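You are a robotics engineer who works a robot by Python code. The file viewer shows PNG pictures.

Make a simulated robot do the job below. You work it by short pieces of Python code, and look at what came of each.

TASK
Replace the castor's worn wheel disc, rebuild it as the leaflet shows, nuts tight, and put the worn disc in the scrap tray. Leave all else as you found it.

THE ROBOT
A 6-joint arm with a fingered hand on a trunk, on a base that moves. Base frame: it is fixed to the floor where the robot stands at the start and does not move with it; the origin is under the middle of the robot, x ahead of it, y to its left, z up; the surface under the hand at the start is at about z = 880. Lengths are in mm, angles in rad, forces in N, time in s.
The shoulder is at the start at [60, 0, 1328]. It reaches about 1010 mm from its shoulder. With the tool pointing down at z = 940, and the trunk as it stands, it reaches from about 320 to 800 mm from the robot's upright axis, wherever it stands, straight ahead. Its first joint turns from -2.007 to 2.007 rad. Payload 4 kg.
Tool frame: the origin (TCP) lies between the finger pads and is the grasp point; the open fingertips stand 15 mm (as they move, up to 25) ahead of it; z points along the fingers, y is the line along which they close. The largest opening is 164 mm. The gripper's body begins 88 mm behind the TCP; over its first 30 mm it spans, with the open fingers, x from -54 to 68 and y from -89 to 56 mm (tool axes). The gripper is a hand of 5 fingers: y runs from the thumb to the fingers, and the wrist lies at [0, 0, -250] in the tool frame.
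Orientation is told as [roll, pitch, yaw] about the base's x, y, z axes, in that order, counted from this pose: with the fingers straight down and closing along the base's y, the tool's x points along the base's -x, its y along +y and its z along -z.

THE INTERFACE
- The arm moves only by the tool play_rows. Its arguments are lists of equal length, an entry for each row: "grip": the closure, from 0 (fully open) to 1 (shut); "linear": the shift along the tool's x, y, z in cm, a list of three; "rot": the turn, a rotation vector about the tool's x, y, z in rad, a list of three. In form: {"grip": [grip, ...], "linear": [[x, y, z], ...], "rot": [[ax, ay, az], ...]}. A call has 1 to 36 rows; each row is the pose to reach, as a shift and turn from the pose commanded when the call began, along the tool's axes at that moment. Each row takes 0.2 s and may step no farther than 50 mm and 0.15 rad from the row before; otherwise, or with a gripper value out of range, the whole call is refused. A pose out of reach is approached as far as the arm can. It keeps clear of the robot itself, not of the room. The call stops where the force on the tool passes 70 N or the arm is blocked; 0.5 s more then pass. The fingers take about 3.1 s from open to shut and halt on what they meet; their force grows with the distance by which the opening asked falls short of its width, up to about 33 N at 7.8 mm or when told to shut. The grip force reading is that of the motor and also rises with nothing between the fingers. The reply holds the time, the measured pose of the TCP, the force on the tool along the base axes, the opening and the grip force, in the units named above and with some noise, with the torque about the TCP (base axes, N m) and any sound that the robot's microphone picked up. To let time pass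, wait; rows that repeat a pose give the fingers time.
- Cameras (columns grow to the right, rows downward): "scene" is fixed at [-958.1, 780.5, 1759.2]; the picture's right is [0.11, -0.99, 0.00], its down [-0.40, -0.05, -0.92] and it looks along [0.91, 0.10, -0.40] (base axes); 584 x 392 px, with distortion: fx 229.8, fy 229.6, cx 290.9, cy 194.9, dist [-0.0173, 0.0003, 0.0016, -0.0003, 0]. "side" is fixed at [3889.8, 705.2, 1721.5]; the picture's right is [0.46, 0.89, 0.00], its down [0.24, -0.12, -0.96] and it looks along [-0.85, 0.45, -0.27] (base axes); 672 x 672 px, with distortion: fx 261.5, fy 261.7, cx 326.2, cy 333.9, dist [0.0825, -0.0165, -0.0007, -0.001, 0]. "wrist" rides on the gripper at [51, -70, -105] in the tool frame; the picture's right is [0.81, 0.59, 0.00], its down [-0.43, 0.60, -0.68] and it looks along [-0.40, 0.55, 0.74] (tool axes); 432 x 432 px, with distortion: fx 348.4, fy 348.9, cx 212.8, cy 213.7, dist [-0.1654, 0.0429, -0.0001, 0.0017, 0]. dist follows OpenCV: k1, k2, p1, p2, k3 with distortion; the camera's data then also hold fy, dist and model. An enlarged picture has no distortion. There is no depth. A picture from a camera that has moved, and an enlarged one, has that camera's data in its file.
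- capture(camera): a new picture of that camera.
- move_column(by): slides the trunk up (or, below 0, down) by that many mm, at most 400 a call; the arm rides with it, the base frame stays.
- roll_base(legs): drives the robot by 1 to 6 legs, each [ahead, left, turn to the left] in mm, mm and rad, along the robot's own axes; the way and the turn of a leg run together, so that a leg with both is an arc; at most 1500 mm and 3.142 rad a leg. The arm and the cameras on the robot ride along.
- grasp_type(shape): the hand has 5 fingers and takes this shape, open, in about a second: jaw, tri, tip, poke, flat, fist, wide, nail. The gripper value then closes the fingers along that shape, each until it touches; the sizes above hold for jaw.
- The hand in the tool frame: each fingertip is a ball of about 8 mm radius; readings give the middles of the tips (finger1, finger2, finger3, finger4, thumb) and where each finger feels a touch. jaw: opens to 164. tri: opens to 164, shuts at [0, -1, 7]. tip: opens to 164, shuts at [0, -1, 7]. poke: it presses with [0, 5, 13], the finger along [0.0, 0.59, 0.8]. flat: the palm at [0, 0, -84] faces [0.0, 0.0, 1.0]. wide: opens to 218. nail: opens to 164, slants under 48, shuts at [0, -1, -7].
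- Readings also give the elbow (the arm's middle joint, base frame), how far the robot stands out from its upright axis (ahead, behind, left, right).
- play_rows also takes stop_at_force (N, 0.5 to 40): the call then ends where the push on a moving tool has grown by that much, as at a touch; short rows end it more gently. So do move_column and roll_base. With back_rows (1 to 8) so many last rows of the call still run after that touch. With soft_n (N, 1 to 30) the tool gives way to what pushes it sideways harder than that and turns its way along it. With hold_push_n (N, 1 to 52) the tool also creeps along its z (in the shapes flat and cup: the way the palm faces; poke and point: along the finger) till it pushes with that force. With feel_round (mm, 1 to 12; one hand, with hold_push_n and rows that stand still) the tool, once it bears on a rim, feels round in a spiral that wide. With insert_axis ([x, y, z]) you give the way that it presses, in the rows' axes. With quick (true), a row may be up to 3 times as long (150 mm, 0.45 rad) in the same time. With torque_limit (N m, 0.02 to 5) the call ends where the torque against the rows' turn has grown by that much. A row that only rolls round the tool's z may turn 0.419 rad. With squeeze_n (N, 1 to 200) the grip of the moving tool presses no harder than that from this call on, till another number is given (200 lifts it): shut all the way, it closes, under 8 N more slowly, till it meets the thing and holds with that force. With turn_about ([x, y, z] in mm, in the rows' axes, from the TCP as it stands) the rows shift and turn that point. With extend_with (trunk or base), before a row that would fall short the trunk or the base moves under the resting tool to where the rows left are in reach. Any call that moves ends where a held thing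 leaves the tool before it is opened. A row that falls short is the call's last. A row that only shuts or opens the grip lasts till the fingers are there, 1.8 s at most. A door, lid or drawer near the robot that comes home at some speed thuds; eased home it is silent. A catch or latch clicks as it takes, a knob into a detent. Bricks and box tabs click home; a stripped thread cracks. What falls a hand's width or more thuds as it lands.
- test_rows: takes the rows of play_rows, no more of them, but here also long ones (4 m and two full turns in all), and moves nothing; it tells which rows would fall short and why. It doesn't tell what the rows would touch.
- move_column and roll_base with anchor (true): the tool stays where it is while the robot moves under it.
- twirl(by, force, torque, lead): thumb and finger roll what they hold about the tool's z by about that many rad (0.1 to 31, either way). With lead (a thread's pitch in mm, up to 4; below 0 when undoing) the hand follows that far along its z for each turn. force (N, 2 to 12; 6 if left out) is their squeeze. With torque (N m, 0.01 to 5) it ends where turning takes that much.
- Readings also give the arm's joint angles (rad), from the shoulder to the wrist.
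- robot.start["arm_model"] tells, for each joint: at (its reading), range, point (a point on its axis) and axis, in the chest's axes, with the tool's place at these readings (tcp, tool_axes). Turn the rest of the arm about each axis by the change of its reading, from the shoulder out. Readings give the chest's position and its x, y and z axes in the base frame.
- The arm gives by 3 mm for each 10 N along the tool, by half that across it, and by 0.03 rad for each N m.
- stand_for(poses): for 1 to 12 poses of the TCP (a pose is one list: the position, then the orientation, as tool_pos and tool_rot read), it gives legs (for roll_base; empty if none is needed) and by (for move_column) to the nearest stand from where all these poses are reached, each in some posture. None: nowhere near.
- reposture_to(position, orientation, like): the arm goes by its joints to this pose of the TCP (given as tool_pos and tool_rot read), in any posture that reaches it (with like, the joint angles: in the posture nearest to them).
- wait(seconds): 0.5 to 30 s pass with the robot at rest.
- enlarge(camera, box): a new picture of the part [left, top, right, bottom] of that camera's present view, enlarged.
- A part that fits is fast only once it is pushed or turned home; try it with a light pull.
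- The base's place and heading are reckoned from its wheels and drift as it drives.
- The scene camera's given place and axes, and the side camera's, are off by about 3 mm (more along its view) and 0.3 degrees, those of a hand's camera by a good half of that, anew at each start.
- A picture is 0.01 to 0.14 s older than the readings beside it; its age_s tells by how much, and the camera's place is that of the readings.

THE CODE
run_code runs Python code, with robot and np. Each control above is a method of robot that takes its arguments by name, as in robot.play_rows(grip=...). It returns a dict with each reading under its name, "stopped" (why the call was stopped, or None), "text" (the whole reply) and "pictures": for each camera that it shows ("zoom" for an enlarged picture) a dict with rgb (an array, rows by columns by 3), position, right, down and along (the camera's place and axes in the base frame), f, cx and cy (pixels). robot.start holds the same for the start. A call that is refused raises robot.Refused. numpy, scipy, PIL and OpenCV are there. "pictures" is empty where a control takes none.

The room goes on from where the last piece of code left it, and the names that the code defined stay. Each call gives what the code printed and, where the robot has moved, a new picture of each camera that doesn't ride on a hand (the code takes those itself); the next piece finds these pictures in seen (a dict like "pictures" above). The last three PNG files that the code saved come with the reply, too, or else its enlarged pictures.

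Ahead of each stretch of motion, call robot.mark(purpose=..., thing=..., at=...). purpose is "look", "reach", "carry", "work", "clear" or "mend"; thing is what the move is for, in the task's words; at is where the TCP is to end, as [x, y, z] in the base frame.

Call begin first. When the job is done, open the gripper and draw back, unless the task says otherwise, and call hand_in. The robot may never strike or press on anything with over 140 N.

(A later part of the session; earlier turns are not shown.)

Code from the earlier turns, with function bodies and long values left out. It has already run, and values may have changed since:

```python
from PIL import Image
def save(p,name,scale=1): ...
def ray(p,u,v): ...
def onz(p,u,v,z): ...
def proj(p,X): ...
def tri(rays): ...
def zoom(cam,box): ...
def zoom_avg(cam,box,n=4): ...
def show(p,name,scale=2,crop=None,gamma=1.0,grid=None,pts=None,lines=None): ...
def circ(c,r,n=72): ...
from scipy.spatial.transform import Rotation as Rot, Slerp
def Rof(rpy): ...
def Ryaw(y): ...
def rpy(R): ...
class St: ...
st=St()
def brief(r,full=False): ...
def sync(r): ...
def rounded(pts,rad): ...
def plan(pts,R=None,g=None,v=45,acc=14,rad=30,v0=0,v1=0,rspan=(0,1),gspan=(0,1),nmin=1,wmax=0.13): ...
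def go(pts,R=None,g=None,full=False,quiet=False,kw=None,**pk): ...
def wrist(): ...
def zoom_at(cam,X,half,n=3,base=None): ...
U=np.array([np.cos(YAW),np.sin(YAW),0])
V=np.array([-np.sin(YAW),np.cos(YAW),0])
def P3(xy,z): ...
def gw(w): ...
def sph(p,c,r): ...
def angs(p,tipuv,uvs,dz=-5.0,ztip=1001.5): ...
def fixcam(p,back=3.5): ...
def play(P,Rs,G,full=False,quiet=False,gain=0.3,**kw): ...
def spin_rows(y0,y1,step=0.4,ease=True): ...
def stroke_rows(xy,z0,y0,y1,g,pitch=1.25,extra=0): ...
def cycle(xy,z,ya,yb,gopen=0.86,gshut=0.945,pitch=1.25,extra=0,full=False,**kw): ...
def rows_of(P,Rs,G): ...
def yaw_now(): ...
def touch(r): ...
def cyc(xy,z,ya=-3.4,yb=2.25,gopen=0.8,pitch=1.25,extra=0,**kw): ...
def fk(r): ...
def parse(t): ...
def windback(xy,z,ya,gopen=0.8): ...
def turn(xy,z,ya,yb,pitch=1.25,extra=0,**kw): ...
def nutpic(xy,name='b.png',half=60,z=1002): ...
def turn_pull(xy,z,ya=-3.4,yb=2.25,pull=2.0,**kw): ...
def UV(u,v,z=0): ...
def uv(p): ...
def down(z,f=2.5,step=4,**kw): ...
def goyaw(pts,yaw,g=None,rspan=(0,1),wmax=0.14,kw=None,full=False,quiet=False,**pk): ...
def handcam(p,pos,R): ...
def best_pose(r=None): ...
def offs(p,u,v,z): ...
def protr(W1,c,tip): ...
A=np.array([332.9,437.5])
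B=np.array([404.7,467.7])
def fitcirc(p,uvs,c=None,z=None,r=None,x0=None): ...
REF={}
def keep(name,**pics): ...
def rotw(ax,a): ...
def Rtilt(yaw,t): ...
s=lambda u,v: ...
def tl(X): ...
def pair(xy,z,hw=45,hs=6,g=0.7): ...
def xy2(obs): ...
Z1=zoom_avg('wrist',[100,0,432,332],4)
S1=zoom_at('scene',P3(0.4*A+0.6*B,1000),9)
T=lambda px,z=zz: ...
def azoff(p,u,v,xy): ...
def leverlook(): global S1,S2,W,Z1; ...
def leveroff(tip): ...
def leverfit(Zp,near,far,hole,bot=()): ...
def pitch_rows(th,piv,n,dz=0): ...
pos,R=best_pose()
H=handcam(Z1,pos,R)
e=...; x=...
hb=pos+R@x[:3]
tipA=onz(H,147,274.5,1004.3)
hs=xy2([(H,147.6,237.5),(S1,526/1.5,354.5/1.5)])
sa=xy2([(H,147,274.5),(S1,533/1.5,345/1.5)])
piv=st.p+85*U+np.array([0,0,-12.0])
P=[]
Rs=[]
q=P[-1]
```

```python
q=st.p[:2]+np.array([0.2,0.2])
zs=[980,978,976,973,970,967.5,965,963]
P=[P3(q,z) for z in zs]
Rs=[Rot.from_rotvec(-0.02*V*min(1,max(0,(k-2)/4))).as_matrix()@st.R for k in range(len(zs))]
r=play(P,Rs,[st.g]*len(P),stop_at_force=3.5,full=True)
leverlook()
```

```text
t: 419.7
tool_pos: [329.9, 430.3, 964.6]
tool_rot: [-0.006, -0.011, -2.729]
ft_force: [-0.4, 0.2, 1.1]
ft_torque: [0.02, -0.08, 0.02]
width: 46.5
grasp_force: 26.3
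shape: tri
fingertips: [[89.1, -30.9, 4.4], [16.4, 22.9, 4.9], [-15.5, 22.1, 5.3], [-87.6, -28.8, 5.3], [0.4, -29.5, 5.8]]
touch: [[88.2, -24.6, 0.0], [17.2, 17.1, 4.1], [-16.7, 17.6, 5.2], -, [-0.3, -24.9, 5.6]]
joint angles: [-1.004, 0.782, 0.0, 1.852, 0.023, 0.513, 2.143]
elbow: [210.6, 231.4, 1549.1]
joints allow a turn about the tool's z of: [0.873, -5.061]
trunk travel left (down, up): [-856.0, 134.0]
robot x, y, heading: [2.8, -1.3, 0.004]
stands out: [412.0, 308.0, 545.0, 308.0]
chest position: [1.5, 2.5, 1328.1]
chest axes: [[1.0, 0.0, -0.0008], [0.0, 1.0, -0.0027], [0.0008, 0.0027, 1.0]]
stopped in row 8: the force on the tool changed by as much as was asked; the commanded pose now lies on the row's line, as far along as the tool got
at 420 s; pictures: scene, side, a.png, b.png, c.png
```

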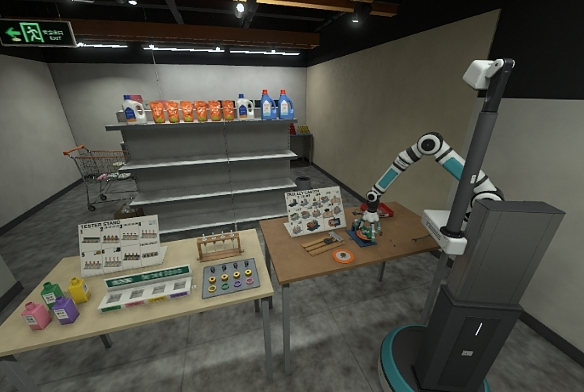

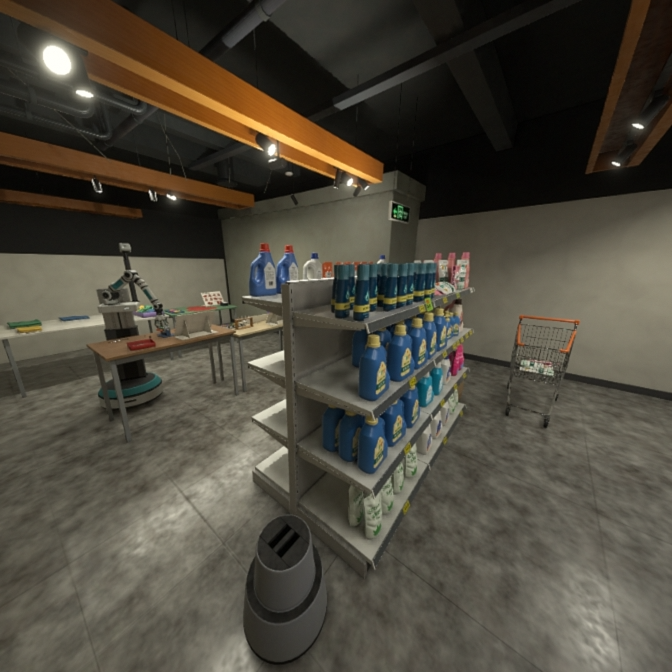

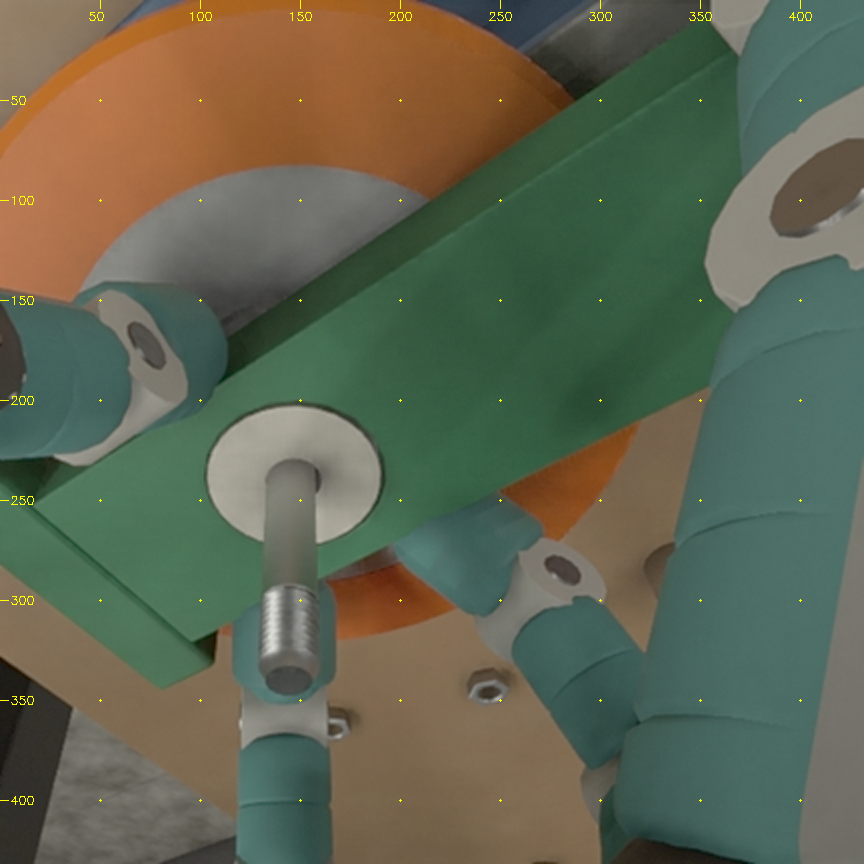

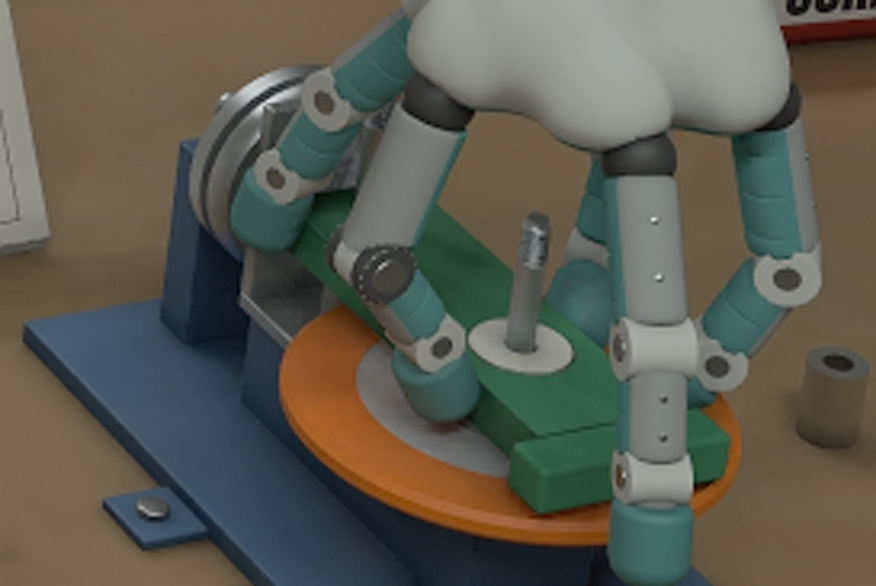

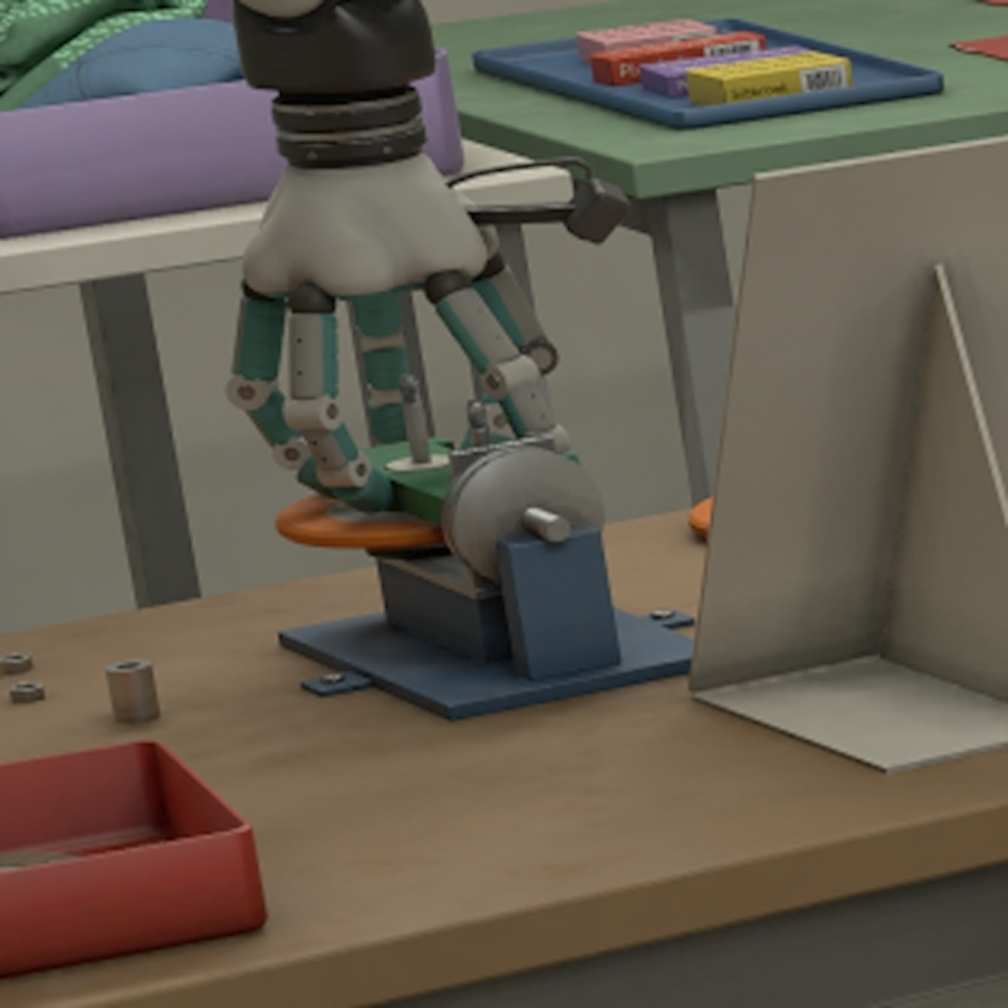

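```python
robot.mark(purpose='clear',thing='green lever',at=P3(st.p,1045).tolist())
y0=-2.728
P=[st.p.copy()]*5; Rs=[st.R,Ryaw(y0+0.015),Ryaw(y0+0.04),Ryaw(y0+0.06),Ryaw(y0+0.07)]
r=play(P,Rs,[gw(64)]*5,full=True,gain=0)
W=wrist(); show(W,'a.png',2,gamma=0.7)
```

```text
t: 422.2
tool_pos: [331.2, 430.5, 965.8]
tool_rot: [0.0, -0.003, -2.663]
ft_force: [0.4, 0.8, 0.5]
ft_torque: [0.01, -0.03, 0.0]
width: 63.5
grasp_force: 0.0
shape: tri
fingertips: [[113.0, -36.4, -11.2], [24.5, 32.1, 6.3], [-23.8, 32.1, 6.1], [-113.0, -36.5, -10.6], [-0.6, -40.4, 6.5]]
joint angles: [-1.007, 0.778, 0.0, 1.857, 0.003, 0.506, 2.094]
elbow: [207.2, 232.5, 1552.7]
joints allow a turn about the tool's z of: [0.873, -5.061]
trunk travel left (down, up): [-856.0, 134.0]
robot x, y, heading: [2.9, -1.3, 0.004]
stands out: [428.0, 308.0, 546.0, 308.0]
chest position: [1.7, 2.7, 1328.1]
chest axes: [[1.0, 0.0, -0.0009], [0.0, 1.0, -0.0027], [0.0009, 0.0027, 1.0]]
at 422 s; pictures: scene, side, a.png
```

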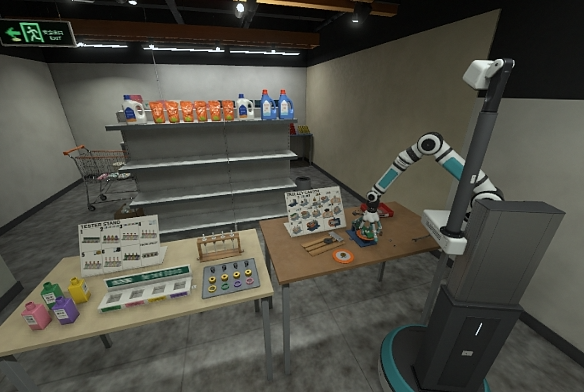

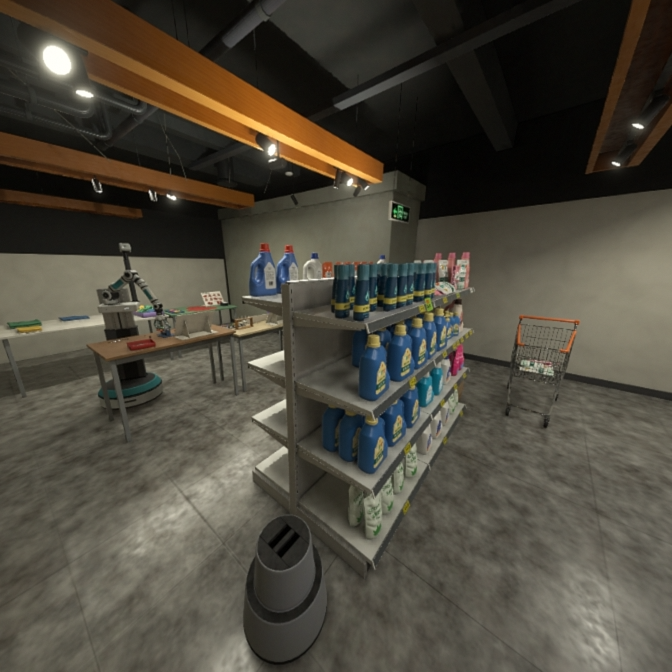

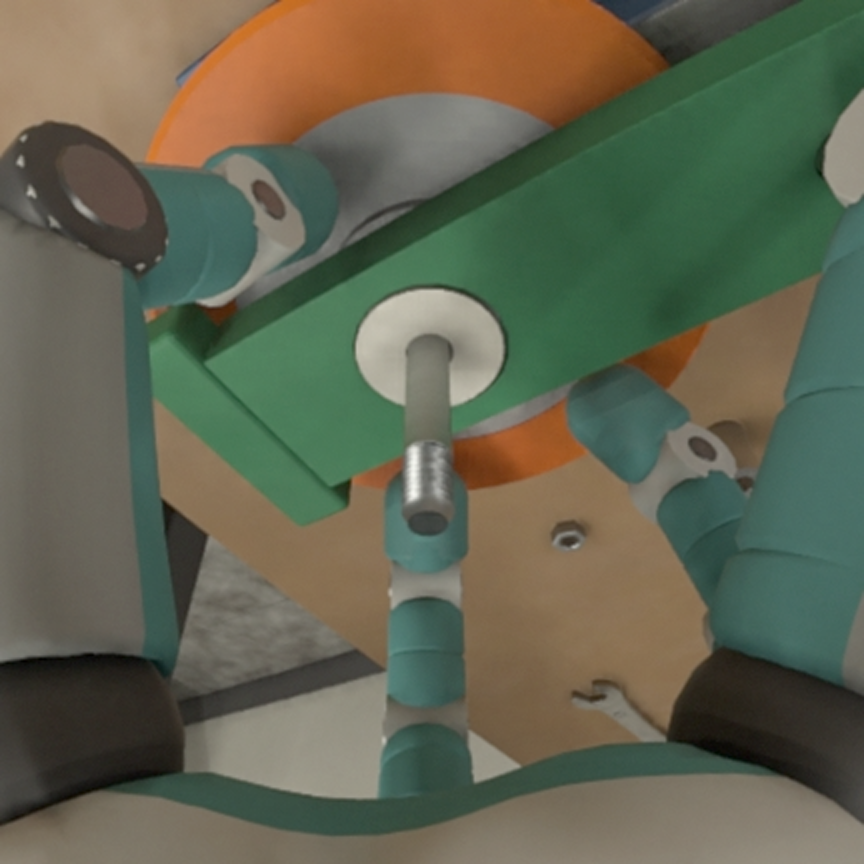

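```python
UD=REF['udisc_rest_open']['cmd'][:2]
robot.mark(purpose='reach',thing='upper wheel disc with its brass bush',at=P3(UD,895.5).tolist())
P,Rs,G=plan([P3(st.p,1050),P3(UD,1040),P3(UD,922)],Ryaw(-2.1),gw(144),v=36,acc=10,rad=32,rspan=(0.3,0.9))
n=len(P); G=[st.g if k<0.2*n else gw(144) for k in range(n)]
r=play(P,Rs,G,full=True)
W=wrist(); show(fixcam(W),'a.png',2,gamma=0.7,grid=50,pts=[P3(UD,896.5)])
ims=[np.asarray(REF[k]['w']['rgb']) for k in ['udisc_seated','udisc_up','udisc_rest_open']]
Image.fromarray(np.hstack(ims)).save('b.png')
for k in ['udisc_seated','udisc_up','udisc_rest','udisc_rest_open']: print(k,REF[k]['cmd'].round(1),REF[k]['read']['tool_pos'],REF[k]['read']['tool_rot'],list(REF[k].keys()))
S1=zoom_at('scene',P3(0.5*A+0.5*B,965),11); show(S1,'c.png',2,gamma=0.7)
```

```text
t: 425.6
tool_pos: [170.3, 599.0, 922.9]
tool_rot: [-0.002, 0.002, -2.106]
ft_force: [0.6, -0.1, 0.0]
ft_torque: [0.03, -0.01, 0.0]
width: 143.8
grasp_force: 0.0
shape: tri
fingertips: [[113.1, -36.2, -11.4], [46.8, 65.0, 6.2], [-46.1, 65.0, 6.7], [-113.0, -36.5, -10.6], [-0.2, -80.7, 7.3]]
joint angles: [-1.389, 1.047, 0.0, 1.431, 0.0, 0.658, 1.925]
elbow: [119.4, 320.1, 1471.0]
joints allow a turn about the tool's z of: [1.047, -4.887]
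trunk travel left (down, up): [-856.0, 134.0]
robot x, y, heading: [2.8, -1.3, 0.004]
stands out: [308.0, 308.0, 727.0, 308.0]
chest position: [0.1, 5.3, 1327.9]
chest axes: [[1.0, 0.0, -0.0002], [0.0, 1.0, -0.0034], [0.0002, 0.0034, 1.0]]
udisc_seated [331.7 437.7 977.6] [331.7, 436.1, 977.8] [0.003, 0.001, -2.431] ['cmd', 'R', 'read', 'pos', 'c', 'w']
udisc_up [ 331.7  437.7 1027.6] [331.9, 438.2, 1029.6] [0.003, 0.001, -2.431] ['cmd', 'R', 'read', 'pos', 'c', 'w', 's', 'd']
udisc_rest [169.7 595.  895.3] [169.0, 597.2, 895.3] [-0.001, 0.007, -2.103] ['cmd', 'R', 'read', 'pos', 'w']
udisc_rest_open [169.7 595.  894.8] [168.9, 597.0, 896.3] [-0.002, 0.007, -2.103] ['cmd', 'R', 'read', 'pos', 'w']
at 426 s; pictures: scene, side, a.png, b.png, c.png
```

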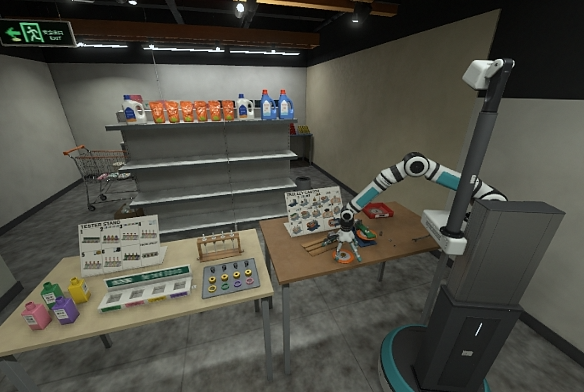

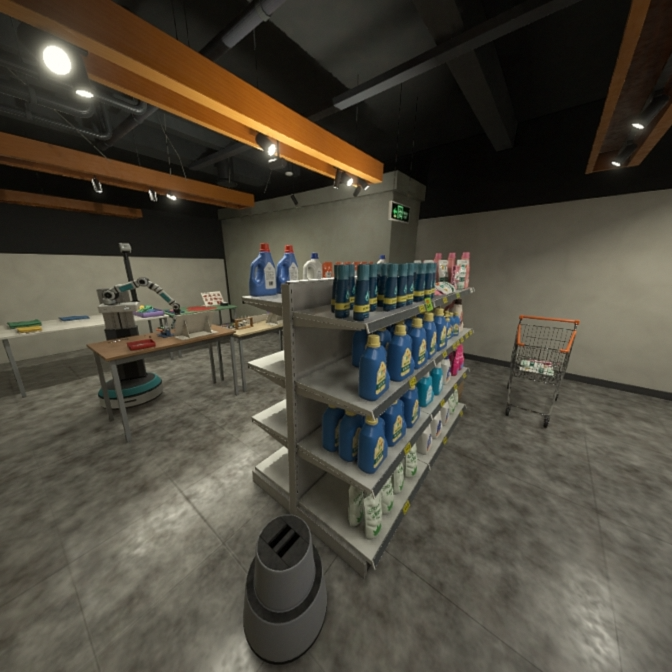

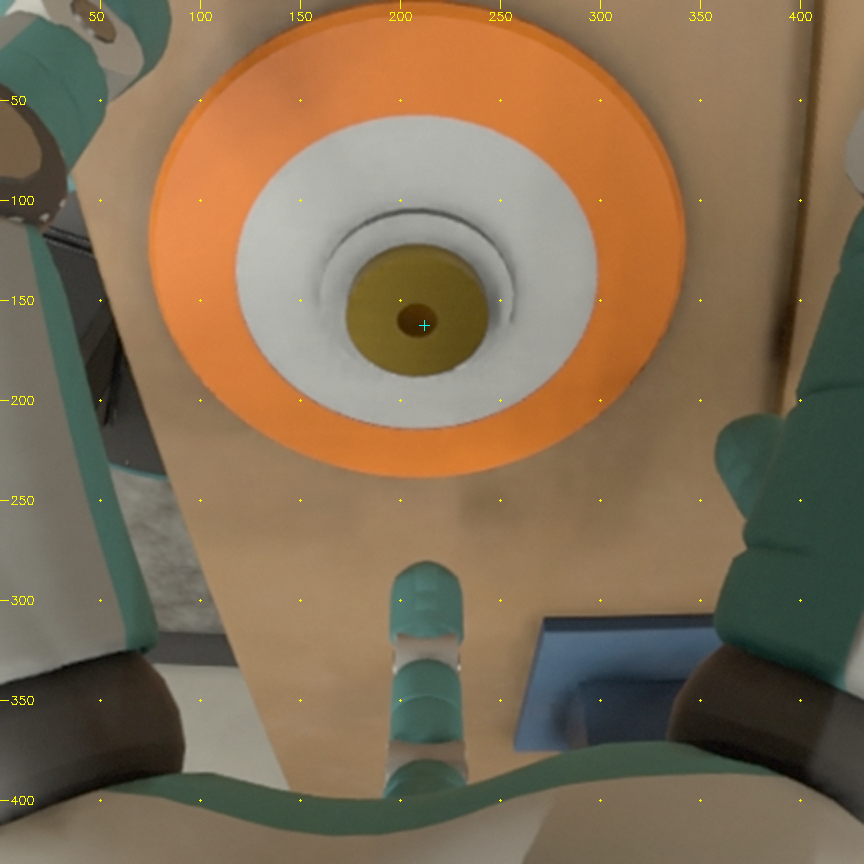

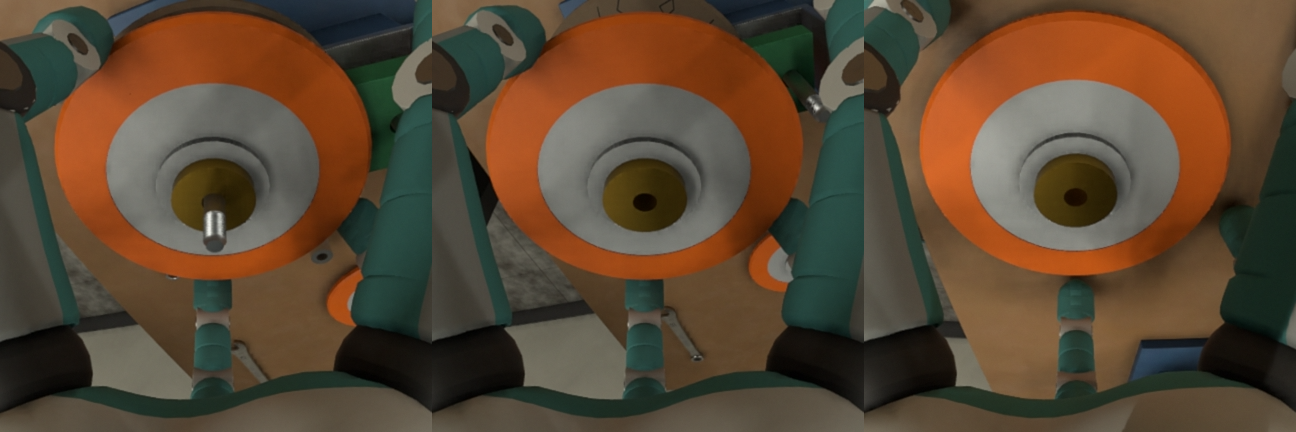

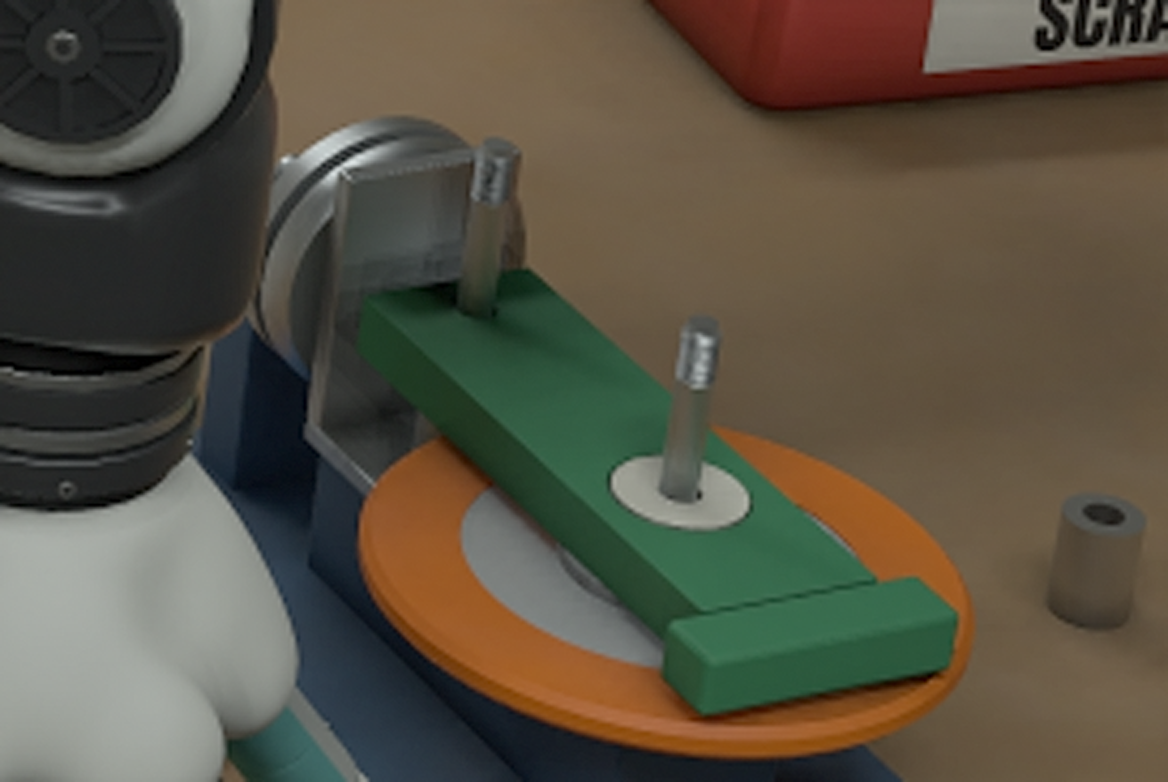

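```python
o=offs(W,208.5,160,899.0); print(o)
pos,R=best_pose(); H=handcam(W,pos,R)
print(fitcirc(H,[(118,136),(299,136),(208,57.5),(209,214.5)],z=889.2),pos)
q=st.p[:2]+0.7*o
r=go([P3(q,912),P3(q,895.6)],None,gw(140),v=12,acc=5,rad=8)
r=play([st.p.copy()]*5,[st.R]*5,[1.0]*5,squeeze_n=14,full=True)
W=wrist(); show(fixcam(W),'a.png',2,gamma=0.7,grid=50)
```

```text
[-1.58 -1.18]
(array([168.25, 598.68]), 889.2, 42.7, 0.01) [170.08295236 599.70843425 923.38866261]
t 427.1 pos [168.3, 597.4, 897.3] rot [-0.002, 0.002, -2.106] F [0.6, 0.2, 0.7] T [0.01, 0.0, 0.0] w 140.1 gf 0.1 stop None
t: 429.3
tool_pos: [168.5, 597.6, 897.3]
tool_rot: [-0.002, 0.002, -2.106]
ft_force: [-0.9, -0.3, -0.1]
mean force: [-0.09, 0.0, -0.09]
ft_torque: [-0.05, 0.01, 0.01]
width: 115.2
grasp_force: 14.4
shape: tri
fingertips: [[96.2, -31.4, 1.8], [37.7, 52.6, 5.7], [-39.3, 53.2, 6.8], [-96.0, -30.7, 2.6], [0.8, -68.3, 6.7]]
touch: [-, [35.3, 49.4, 6.6], [-36.0, 48.4, 7.1], -, [-1.2, -62.6, 7.3]]
joint angles: [-1.389, 1.101, 0.0, 1.41, 0.0, 0.625, 1.925]
elbow: [116.9, 328.1, 1454.5]
joints allow a turn about the tool's z of: [1.047, -4.887]
trunk travel left (down, up): [-856.0, 134.0]
robot x, y, heading: [2.8, -1.3, 0.004]
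stands out: [308.0, 308.0, 707.0, 308.0]
chest position: [0.0, 5.2, 1327.9]
chest axes: [[1.0, 0.0, -0.0001], [0.0, 1.0, -0.0034], [0.0001, 0.0034, 1.0]]
at 429 s; pictures: scene, side, a.png
```

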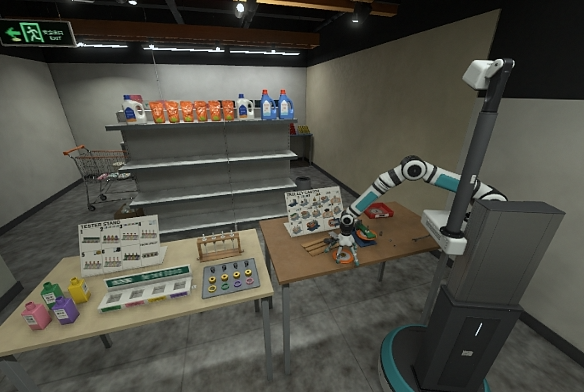

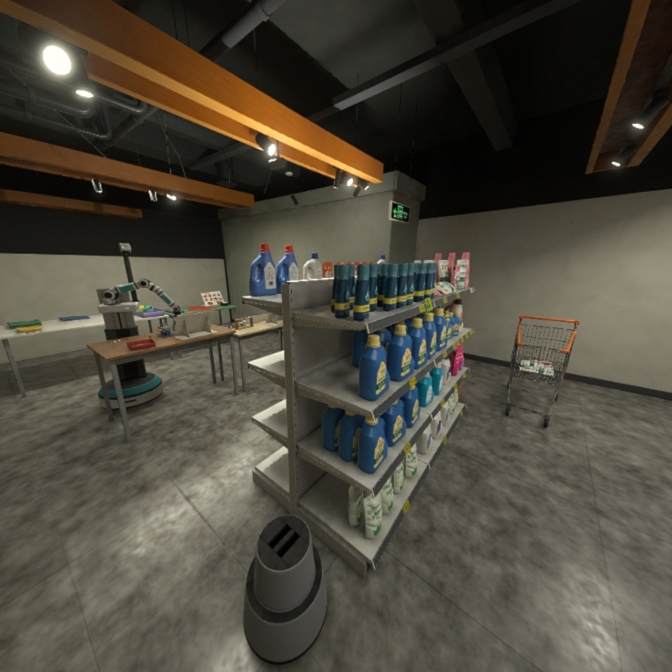

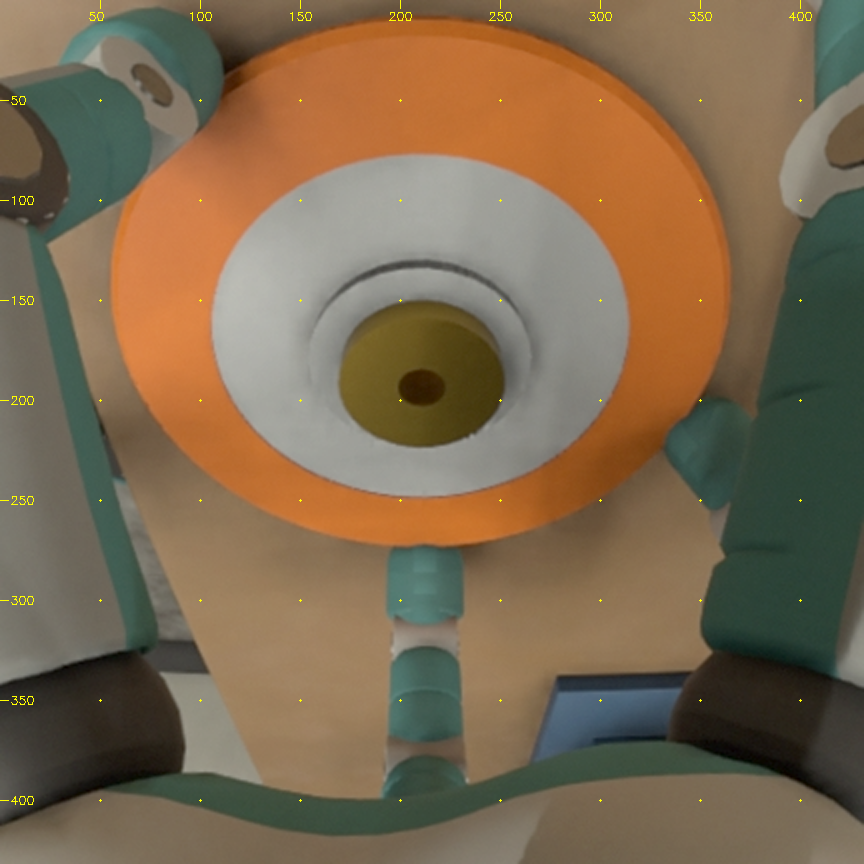

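```python
robot.mark(purpose='carry',thing='upper wheel disc with its brass bush',at=[332.5,436.5,980.5])
AC=np.array([332.6,436.0])
r=go([P3(st.p,1052),P3(AC,1052),P3(AC,1029)],Ryaw(-2.428),1.0,rad=35,v=36,acc=10,rspan=(0.3,0.9),full=True)
W=wrist(); show(fixcam(W),'a.png',2,gamma=0.7,grid=50)
S1=zoom_at('scene',P3(A,1000),9); show(S1,'b.png',2,gamma=0.7,grid=50)
S2=zoom_at('side',P3(A,1000),6); show(S2,'c.png',2,gamma=0.7,grid=50,crop=[150,150,500,500])
```

```text
t: 432.7
tool_pos: [332.8, 436.0, 1028.9]
tool_rot: [-0.001, 0.0, -2.429]
ft_force: [-0.6, 0.4, -1.5]
ft_torque: [-0.02, -0.01, 0.02]
width: 123.1
grasp_force: 14.6
shape: tri
fingertips: [[89.4, -30.5, 5.3], [37.7, 52.6, 5.7], [-37.2, 53.4, 5.4], [-94.1, -30.1, 4.3], [0.8, -68.3, 6.7]]
touch: [-, [34.4, 49.3, 6.2], [-36.2, 48.8, 5.9], -, [-1.1, -63.2, 7.1]]
joint angles: [-1.009, 0.646, 0.0, 1.874, 0.005, 0.62, 1.864]
elbow: [187.1, 207.0, 1589.1]
joints allow a turn about the tool's z of: [1.047, -4.887]
trunk travel left (down, up): [-856.0, 134.0]
robot x, y, heading: [2.8, -1.3, 0.004]
stands out: [421.0, 308.0, 553.0, 308.0]
chest position: [0.4, 3.2, 1328.5]
chest axes: [[1.0, 0.0, -0.0008], [0.0, 1.0, -0.0027], [0.0008, 0.0027, 1.0]]
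at 433 s; pictures: scene, side, a.png, b.png, c.png
```

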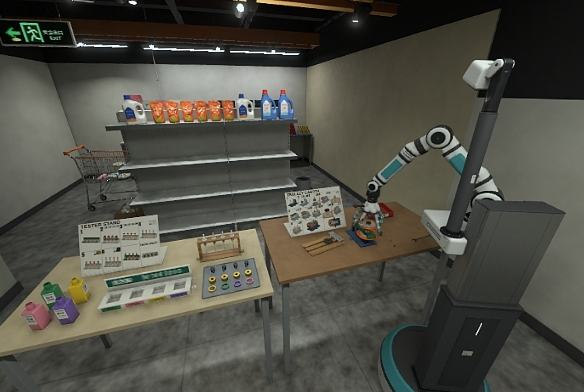

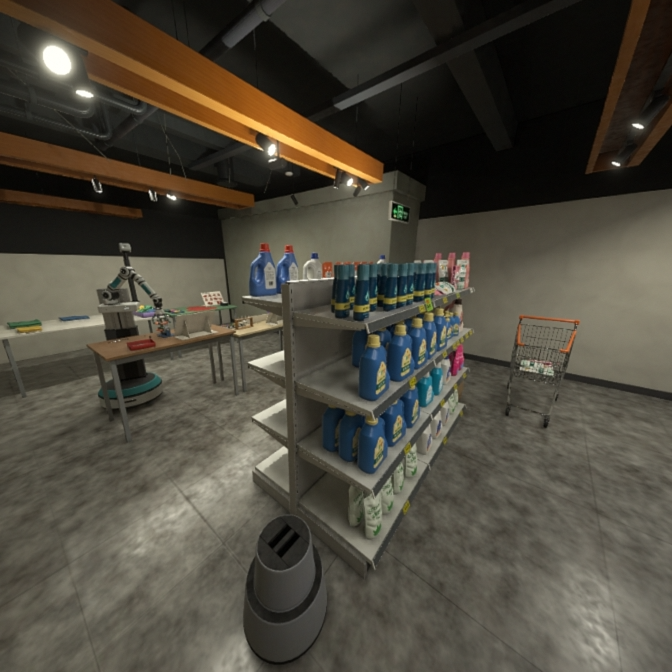

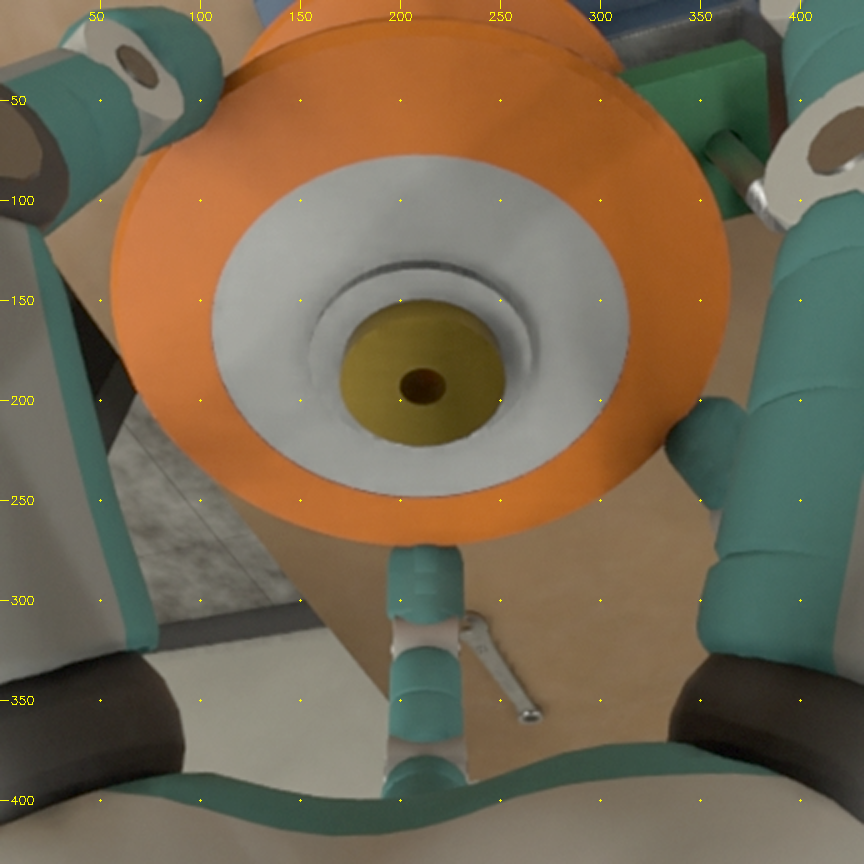

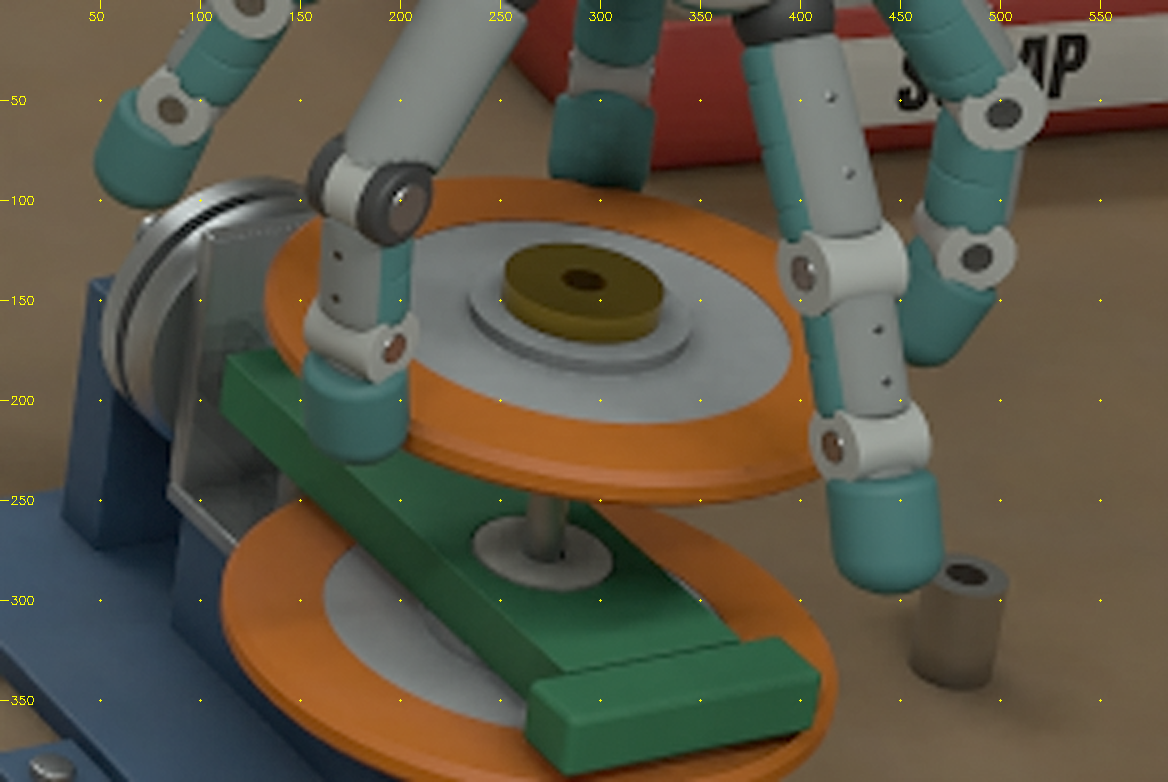

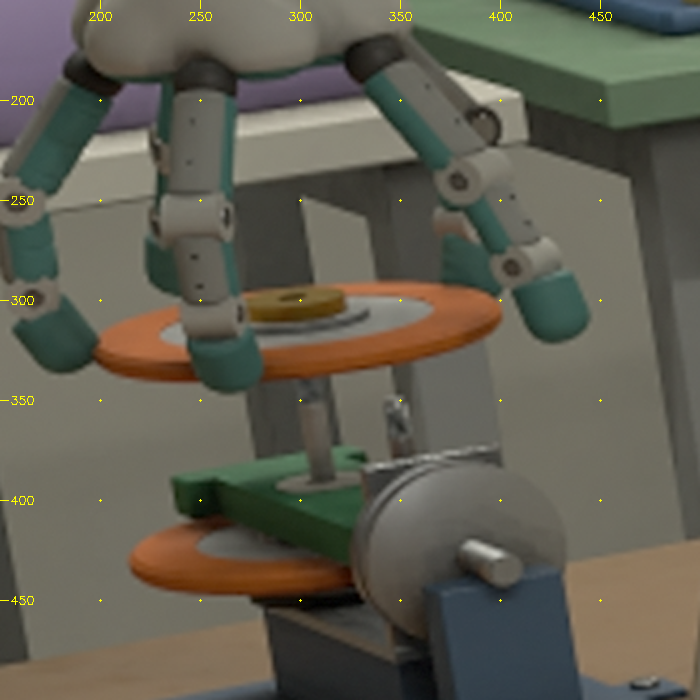

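```python
Z1=zoom_avg('wrist',[335,45,415,125],4); show(Z1,'a.png',2,gamma=0.55,grid=50)
Z2=zoom_avg('wrist',[160,135,260,235],4); show(Z2,'b.png',2,gamma=0.55,grid=50)
```

```text
at 433 s; pictures: a.png, b.png
```

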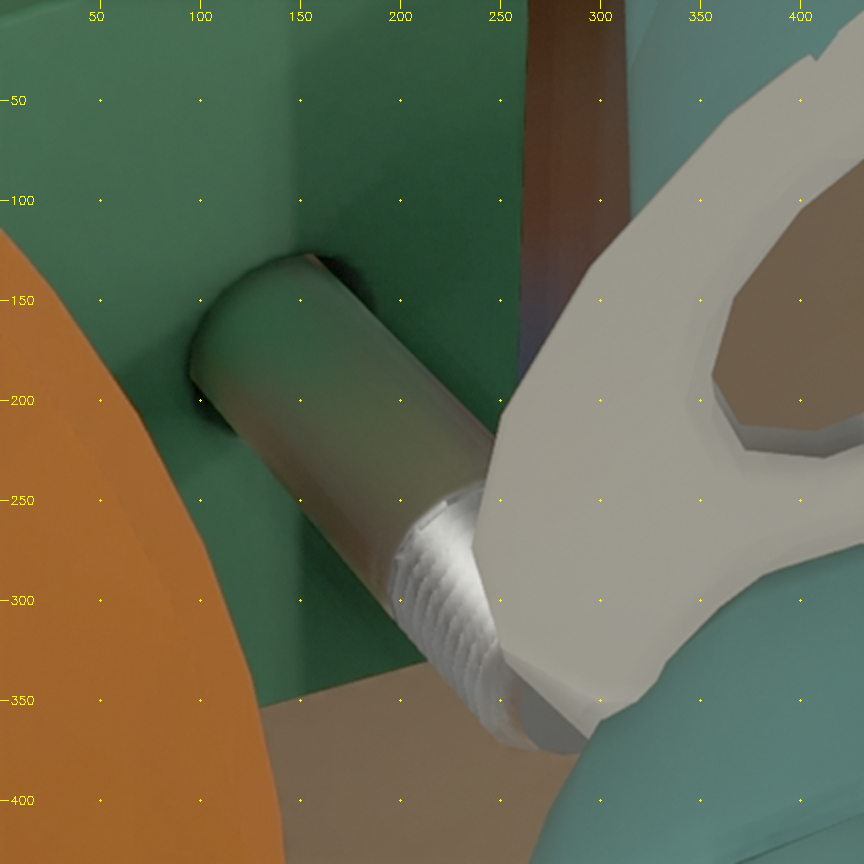

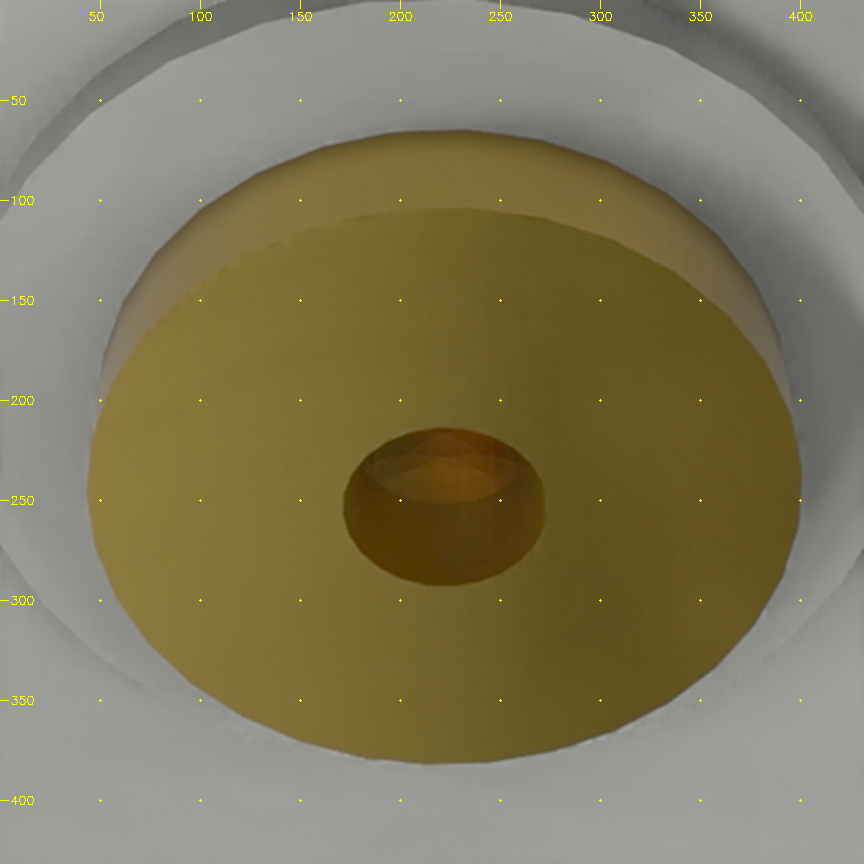

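```python
pos,R=best_pose(); H1=handcam(Z1,pos,R); H2=handcam(Z2,pos,R)
hole=[(95,187),(99,166),(111,146),(130,132),(152,126),(172,131),(184,145),(187,157),(99,205),(108,214),(118,217)]
cB=fitcirc(H1,hole,z=961.5); print('lever hole',cB)
tipc=fitcirc(H1,[(260,345),(262,362),(270,373),(282,377),(290,376)],z=1004.3,r=3.0); print('tip',tipc)
e1,n=azoff(H1,160,130,cB[0]); e2,_=azoff(H1,120,216,cB[0]); print('stud lateral',(e1+e2)/2,e1-e2,n)
fl=[(43.5,246),(47,210),(75,163),(125,129),(185,106),(235,104),(305,119),(360,153),(393,200),(400,250),(391,289),(358,333),(300,367),(243,381),(183,379),(120,358),(73,318),(48,272)]
cf=fitcirc(H2,fl,z=pos[2]+4.2-2.2); print('flange',cf); ch=fitcirc(H2,[(171.5,254),(272.5,253),(223,213.5),(223,292.5)],z=pos[2]+2.0); print('hole',ch)
AB=80*np.array([np.cos(0.398),np.sin(0.398)])
Bs=cB[0]+n*(e1+e2)/2
print('A-bush',Bs-AB-ch[0], tipc[0]-AB-ch[0])
e1,n=azoff(S1,273.3,260,A); e2,_=azoff(S1,291.8,139.7,A); print('scene stud-bush',e1-e2,n)
e1,n=azoff(S2,308.3,365,A); e2,_=azoff(S2,296.3,298.5,A); print('side stud-bush',e1-e2,n)
```

```text
lever hole (array([406.93, 467.61]), 961.5, 4.88, 0.13)
tip (array([406.4 , 467.92]), 1004.3, 3.0, 0.12)
stud lateral 0.007828265952859237 8.109905776492685 [0.52799246 0.84924906]
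flange (array([331.63, 437.34]), 1031.07, 16.29, 0.28)
hole (array([331.61, 437.35]), 1031.07, 4.63, 0.02)
A-bush [ 1.57709422 -0.73938727] [ 1.04296096 -0.43603542]
scene stud-bush -0.10696484904557346 [0.25572331 0.96675001]
side stud-bush -0.5476007795273574 [ 0.07942361 -0.99684096]
at 433 s; pictures: none, as the robot has not moved
```

```python
q=st.p[:2]+np.array([0.8,-0.3])
P=[P3(q,z) for z in [1027,1025,1023,1021,1019,1017]]
r=play(P,[st.R]*len(P),[1.0]*len(P),stop_at_force=3.5)
Z2=zoom_avg('wrist',[160,135,260,235],2); show(Z2,'b.png',2,gamma=0.55,grid=50)
W=wrist(); show(fixcam(W),'a.png',2,gamma=0.7,grid=50)
```

```text
t 434.4 pos [334.5, 434.7, 1017.3] rot [-0.001, 0.0, -2.429] F [-0.5, -0.3, -1.5] T [0.01, 0.0, 0.06] w 123.2 gf 14.3 stop None
at 434 s; pictures: scene, side, b.png, a.png
```

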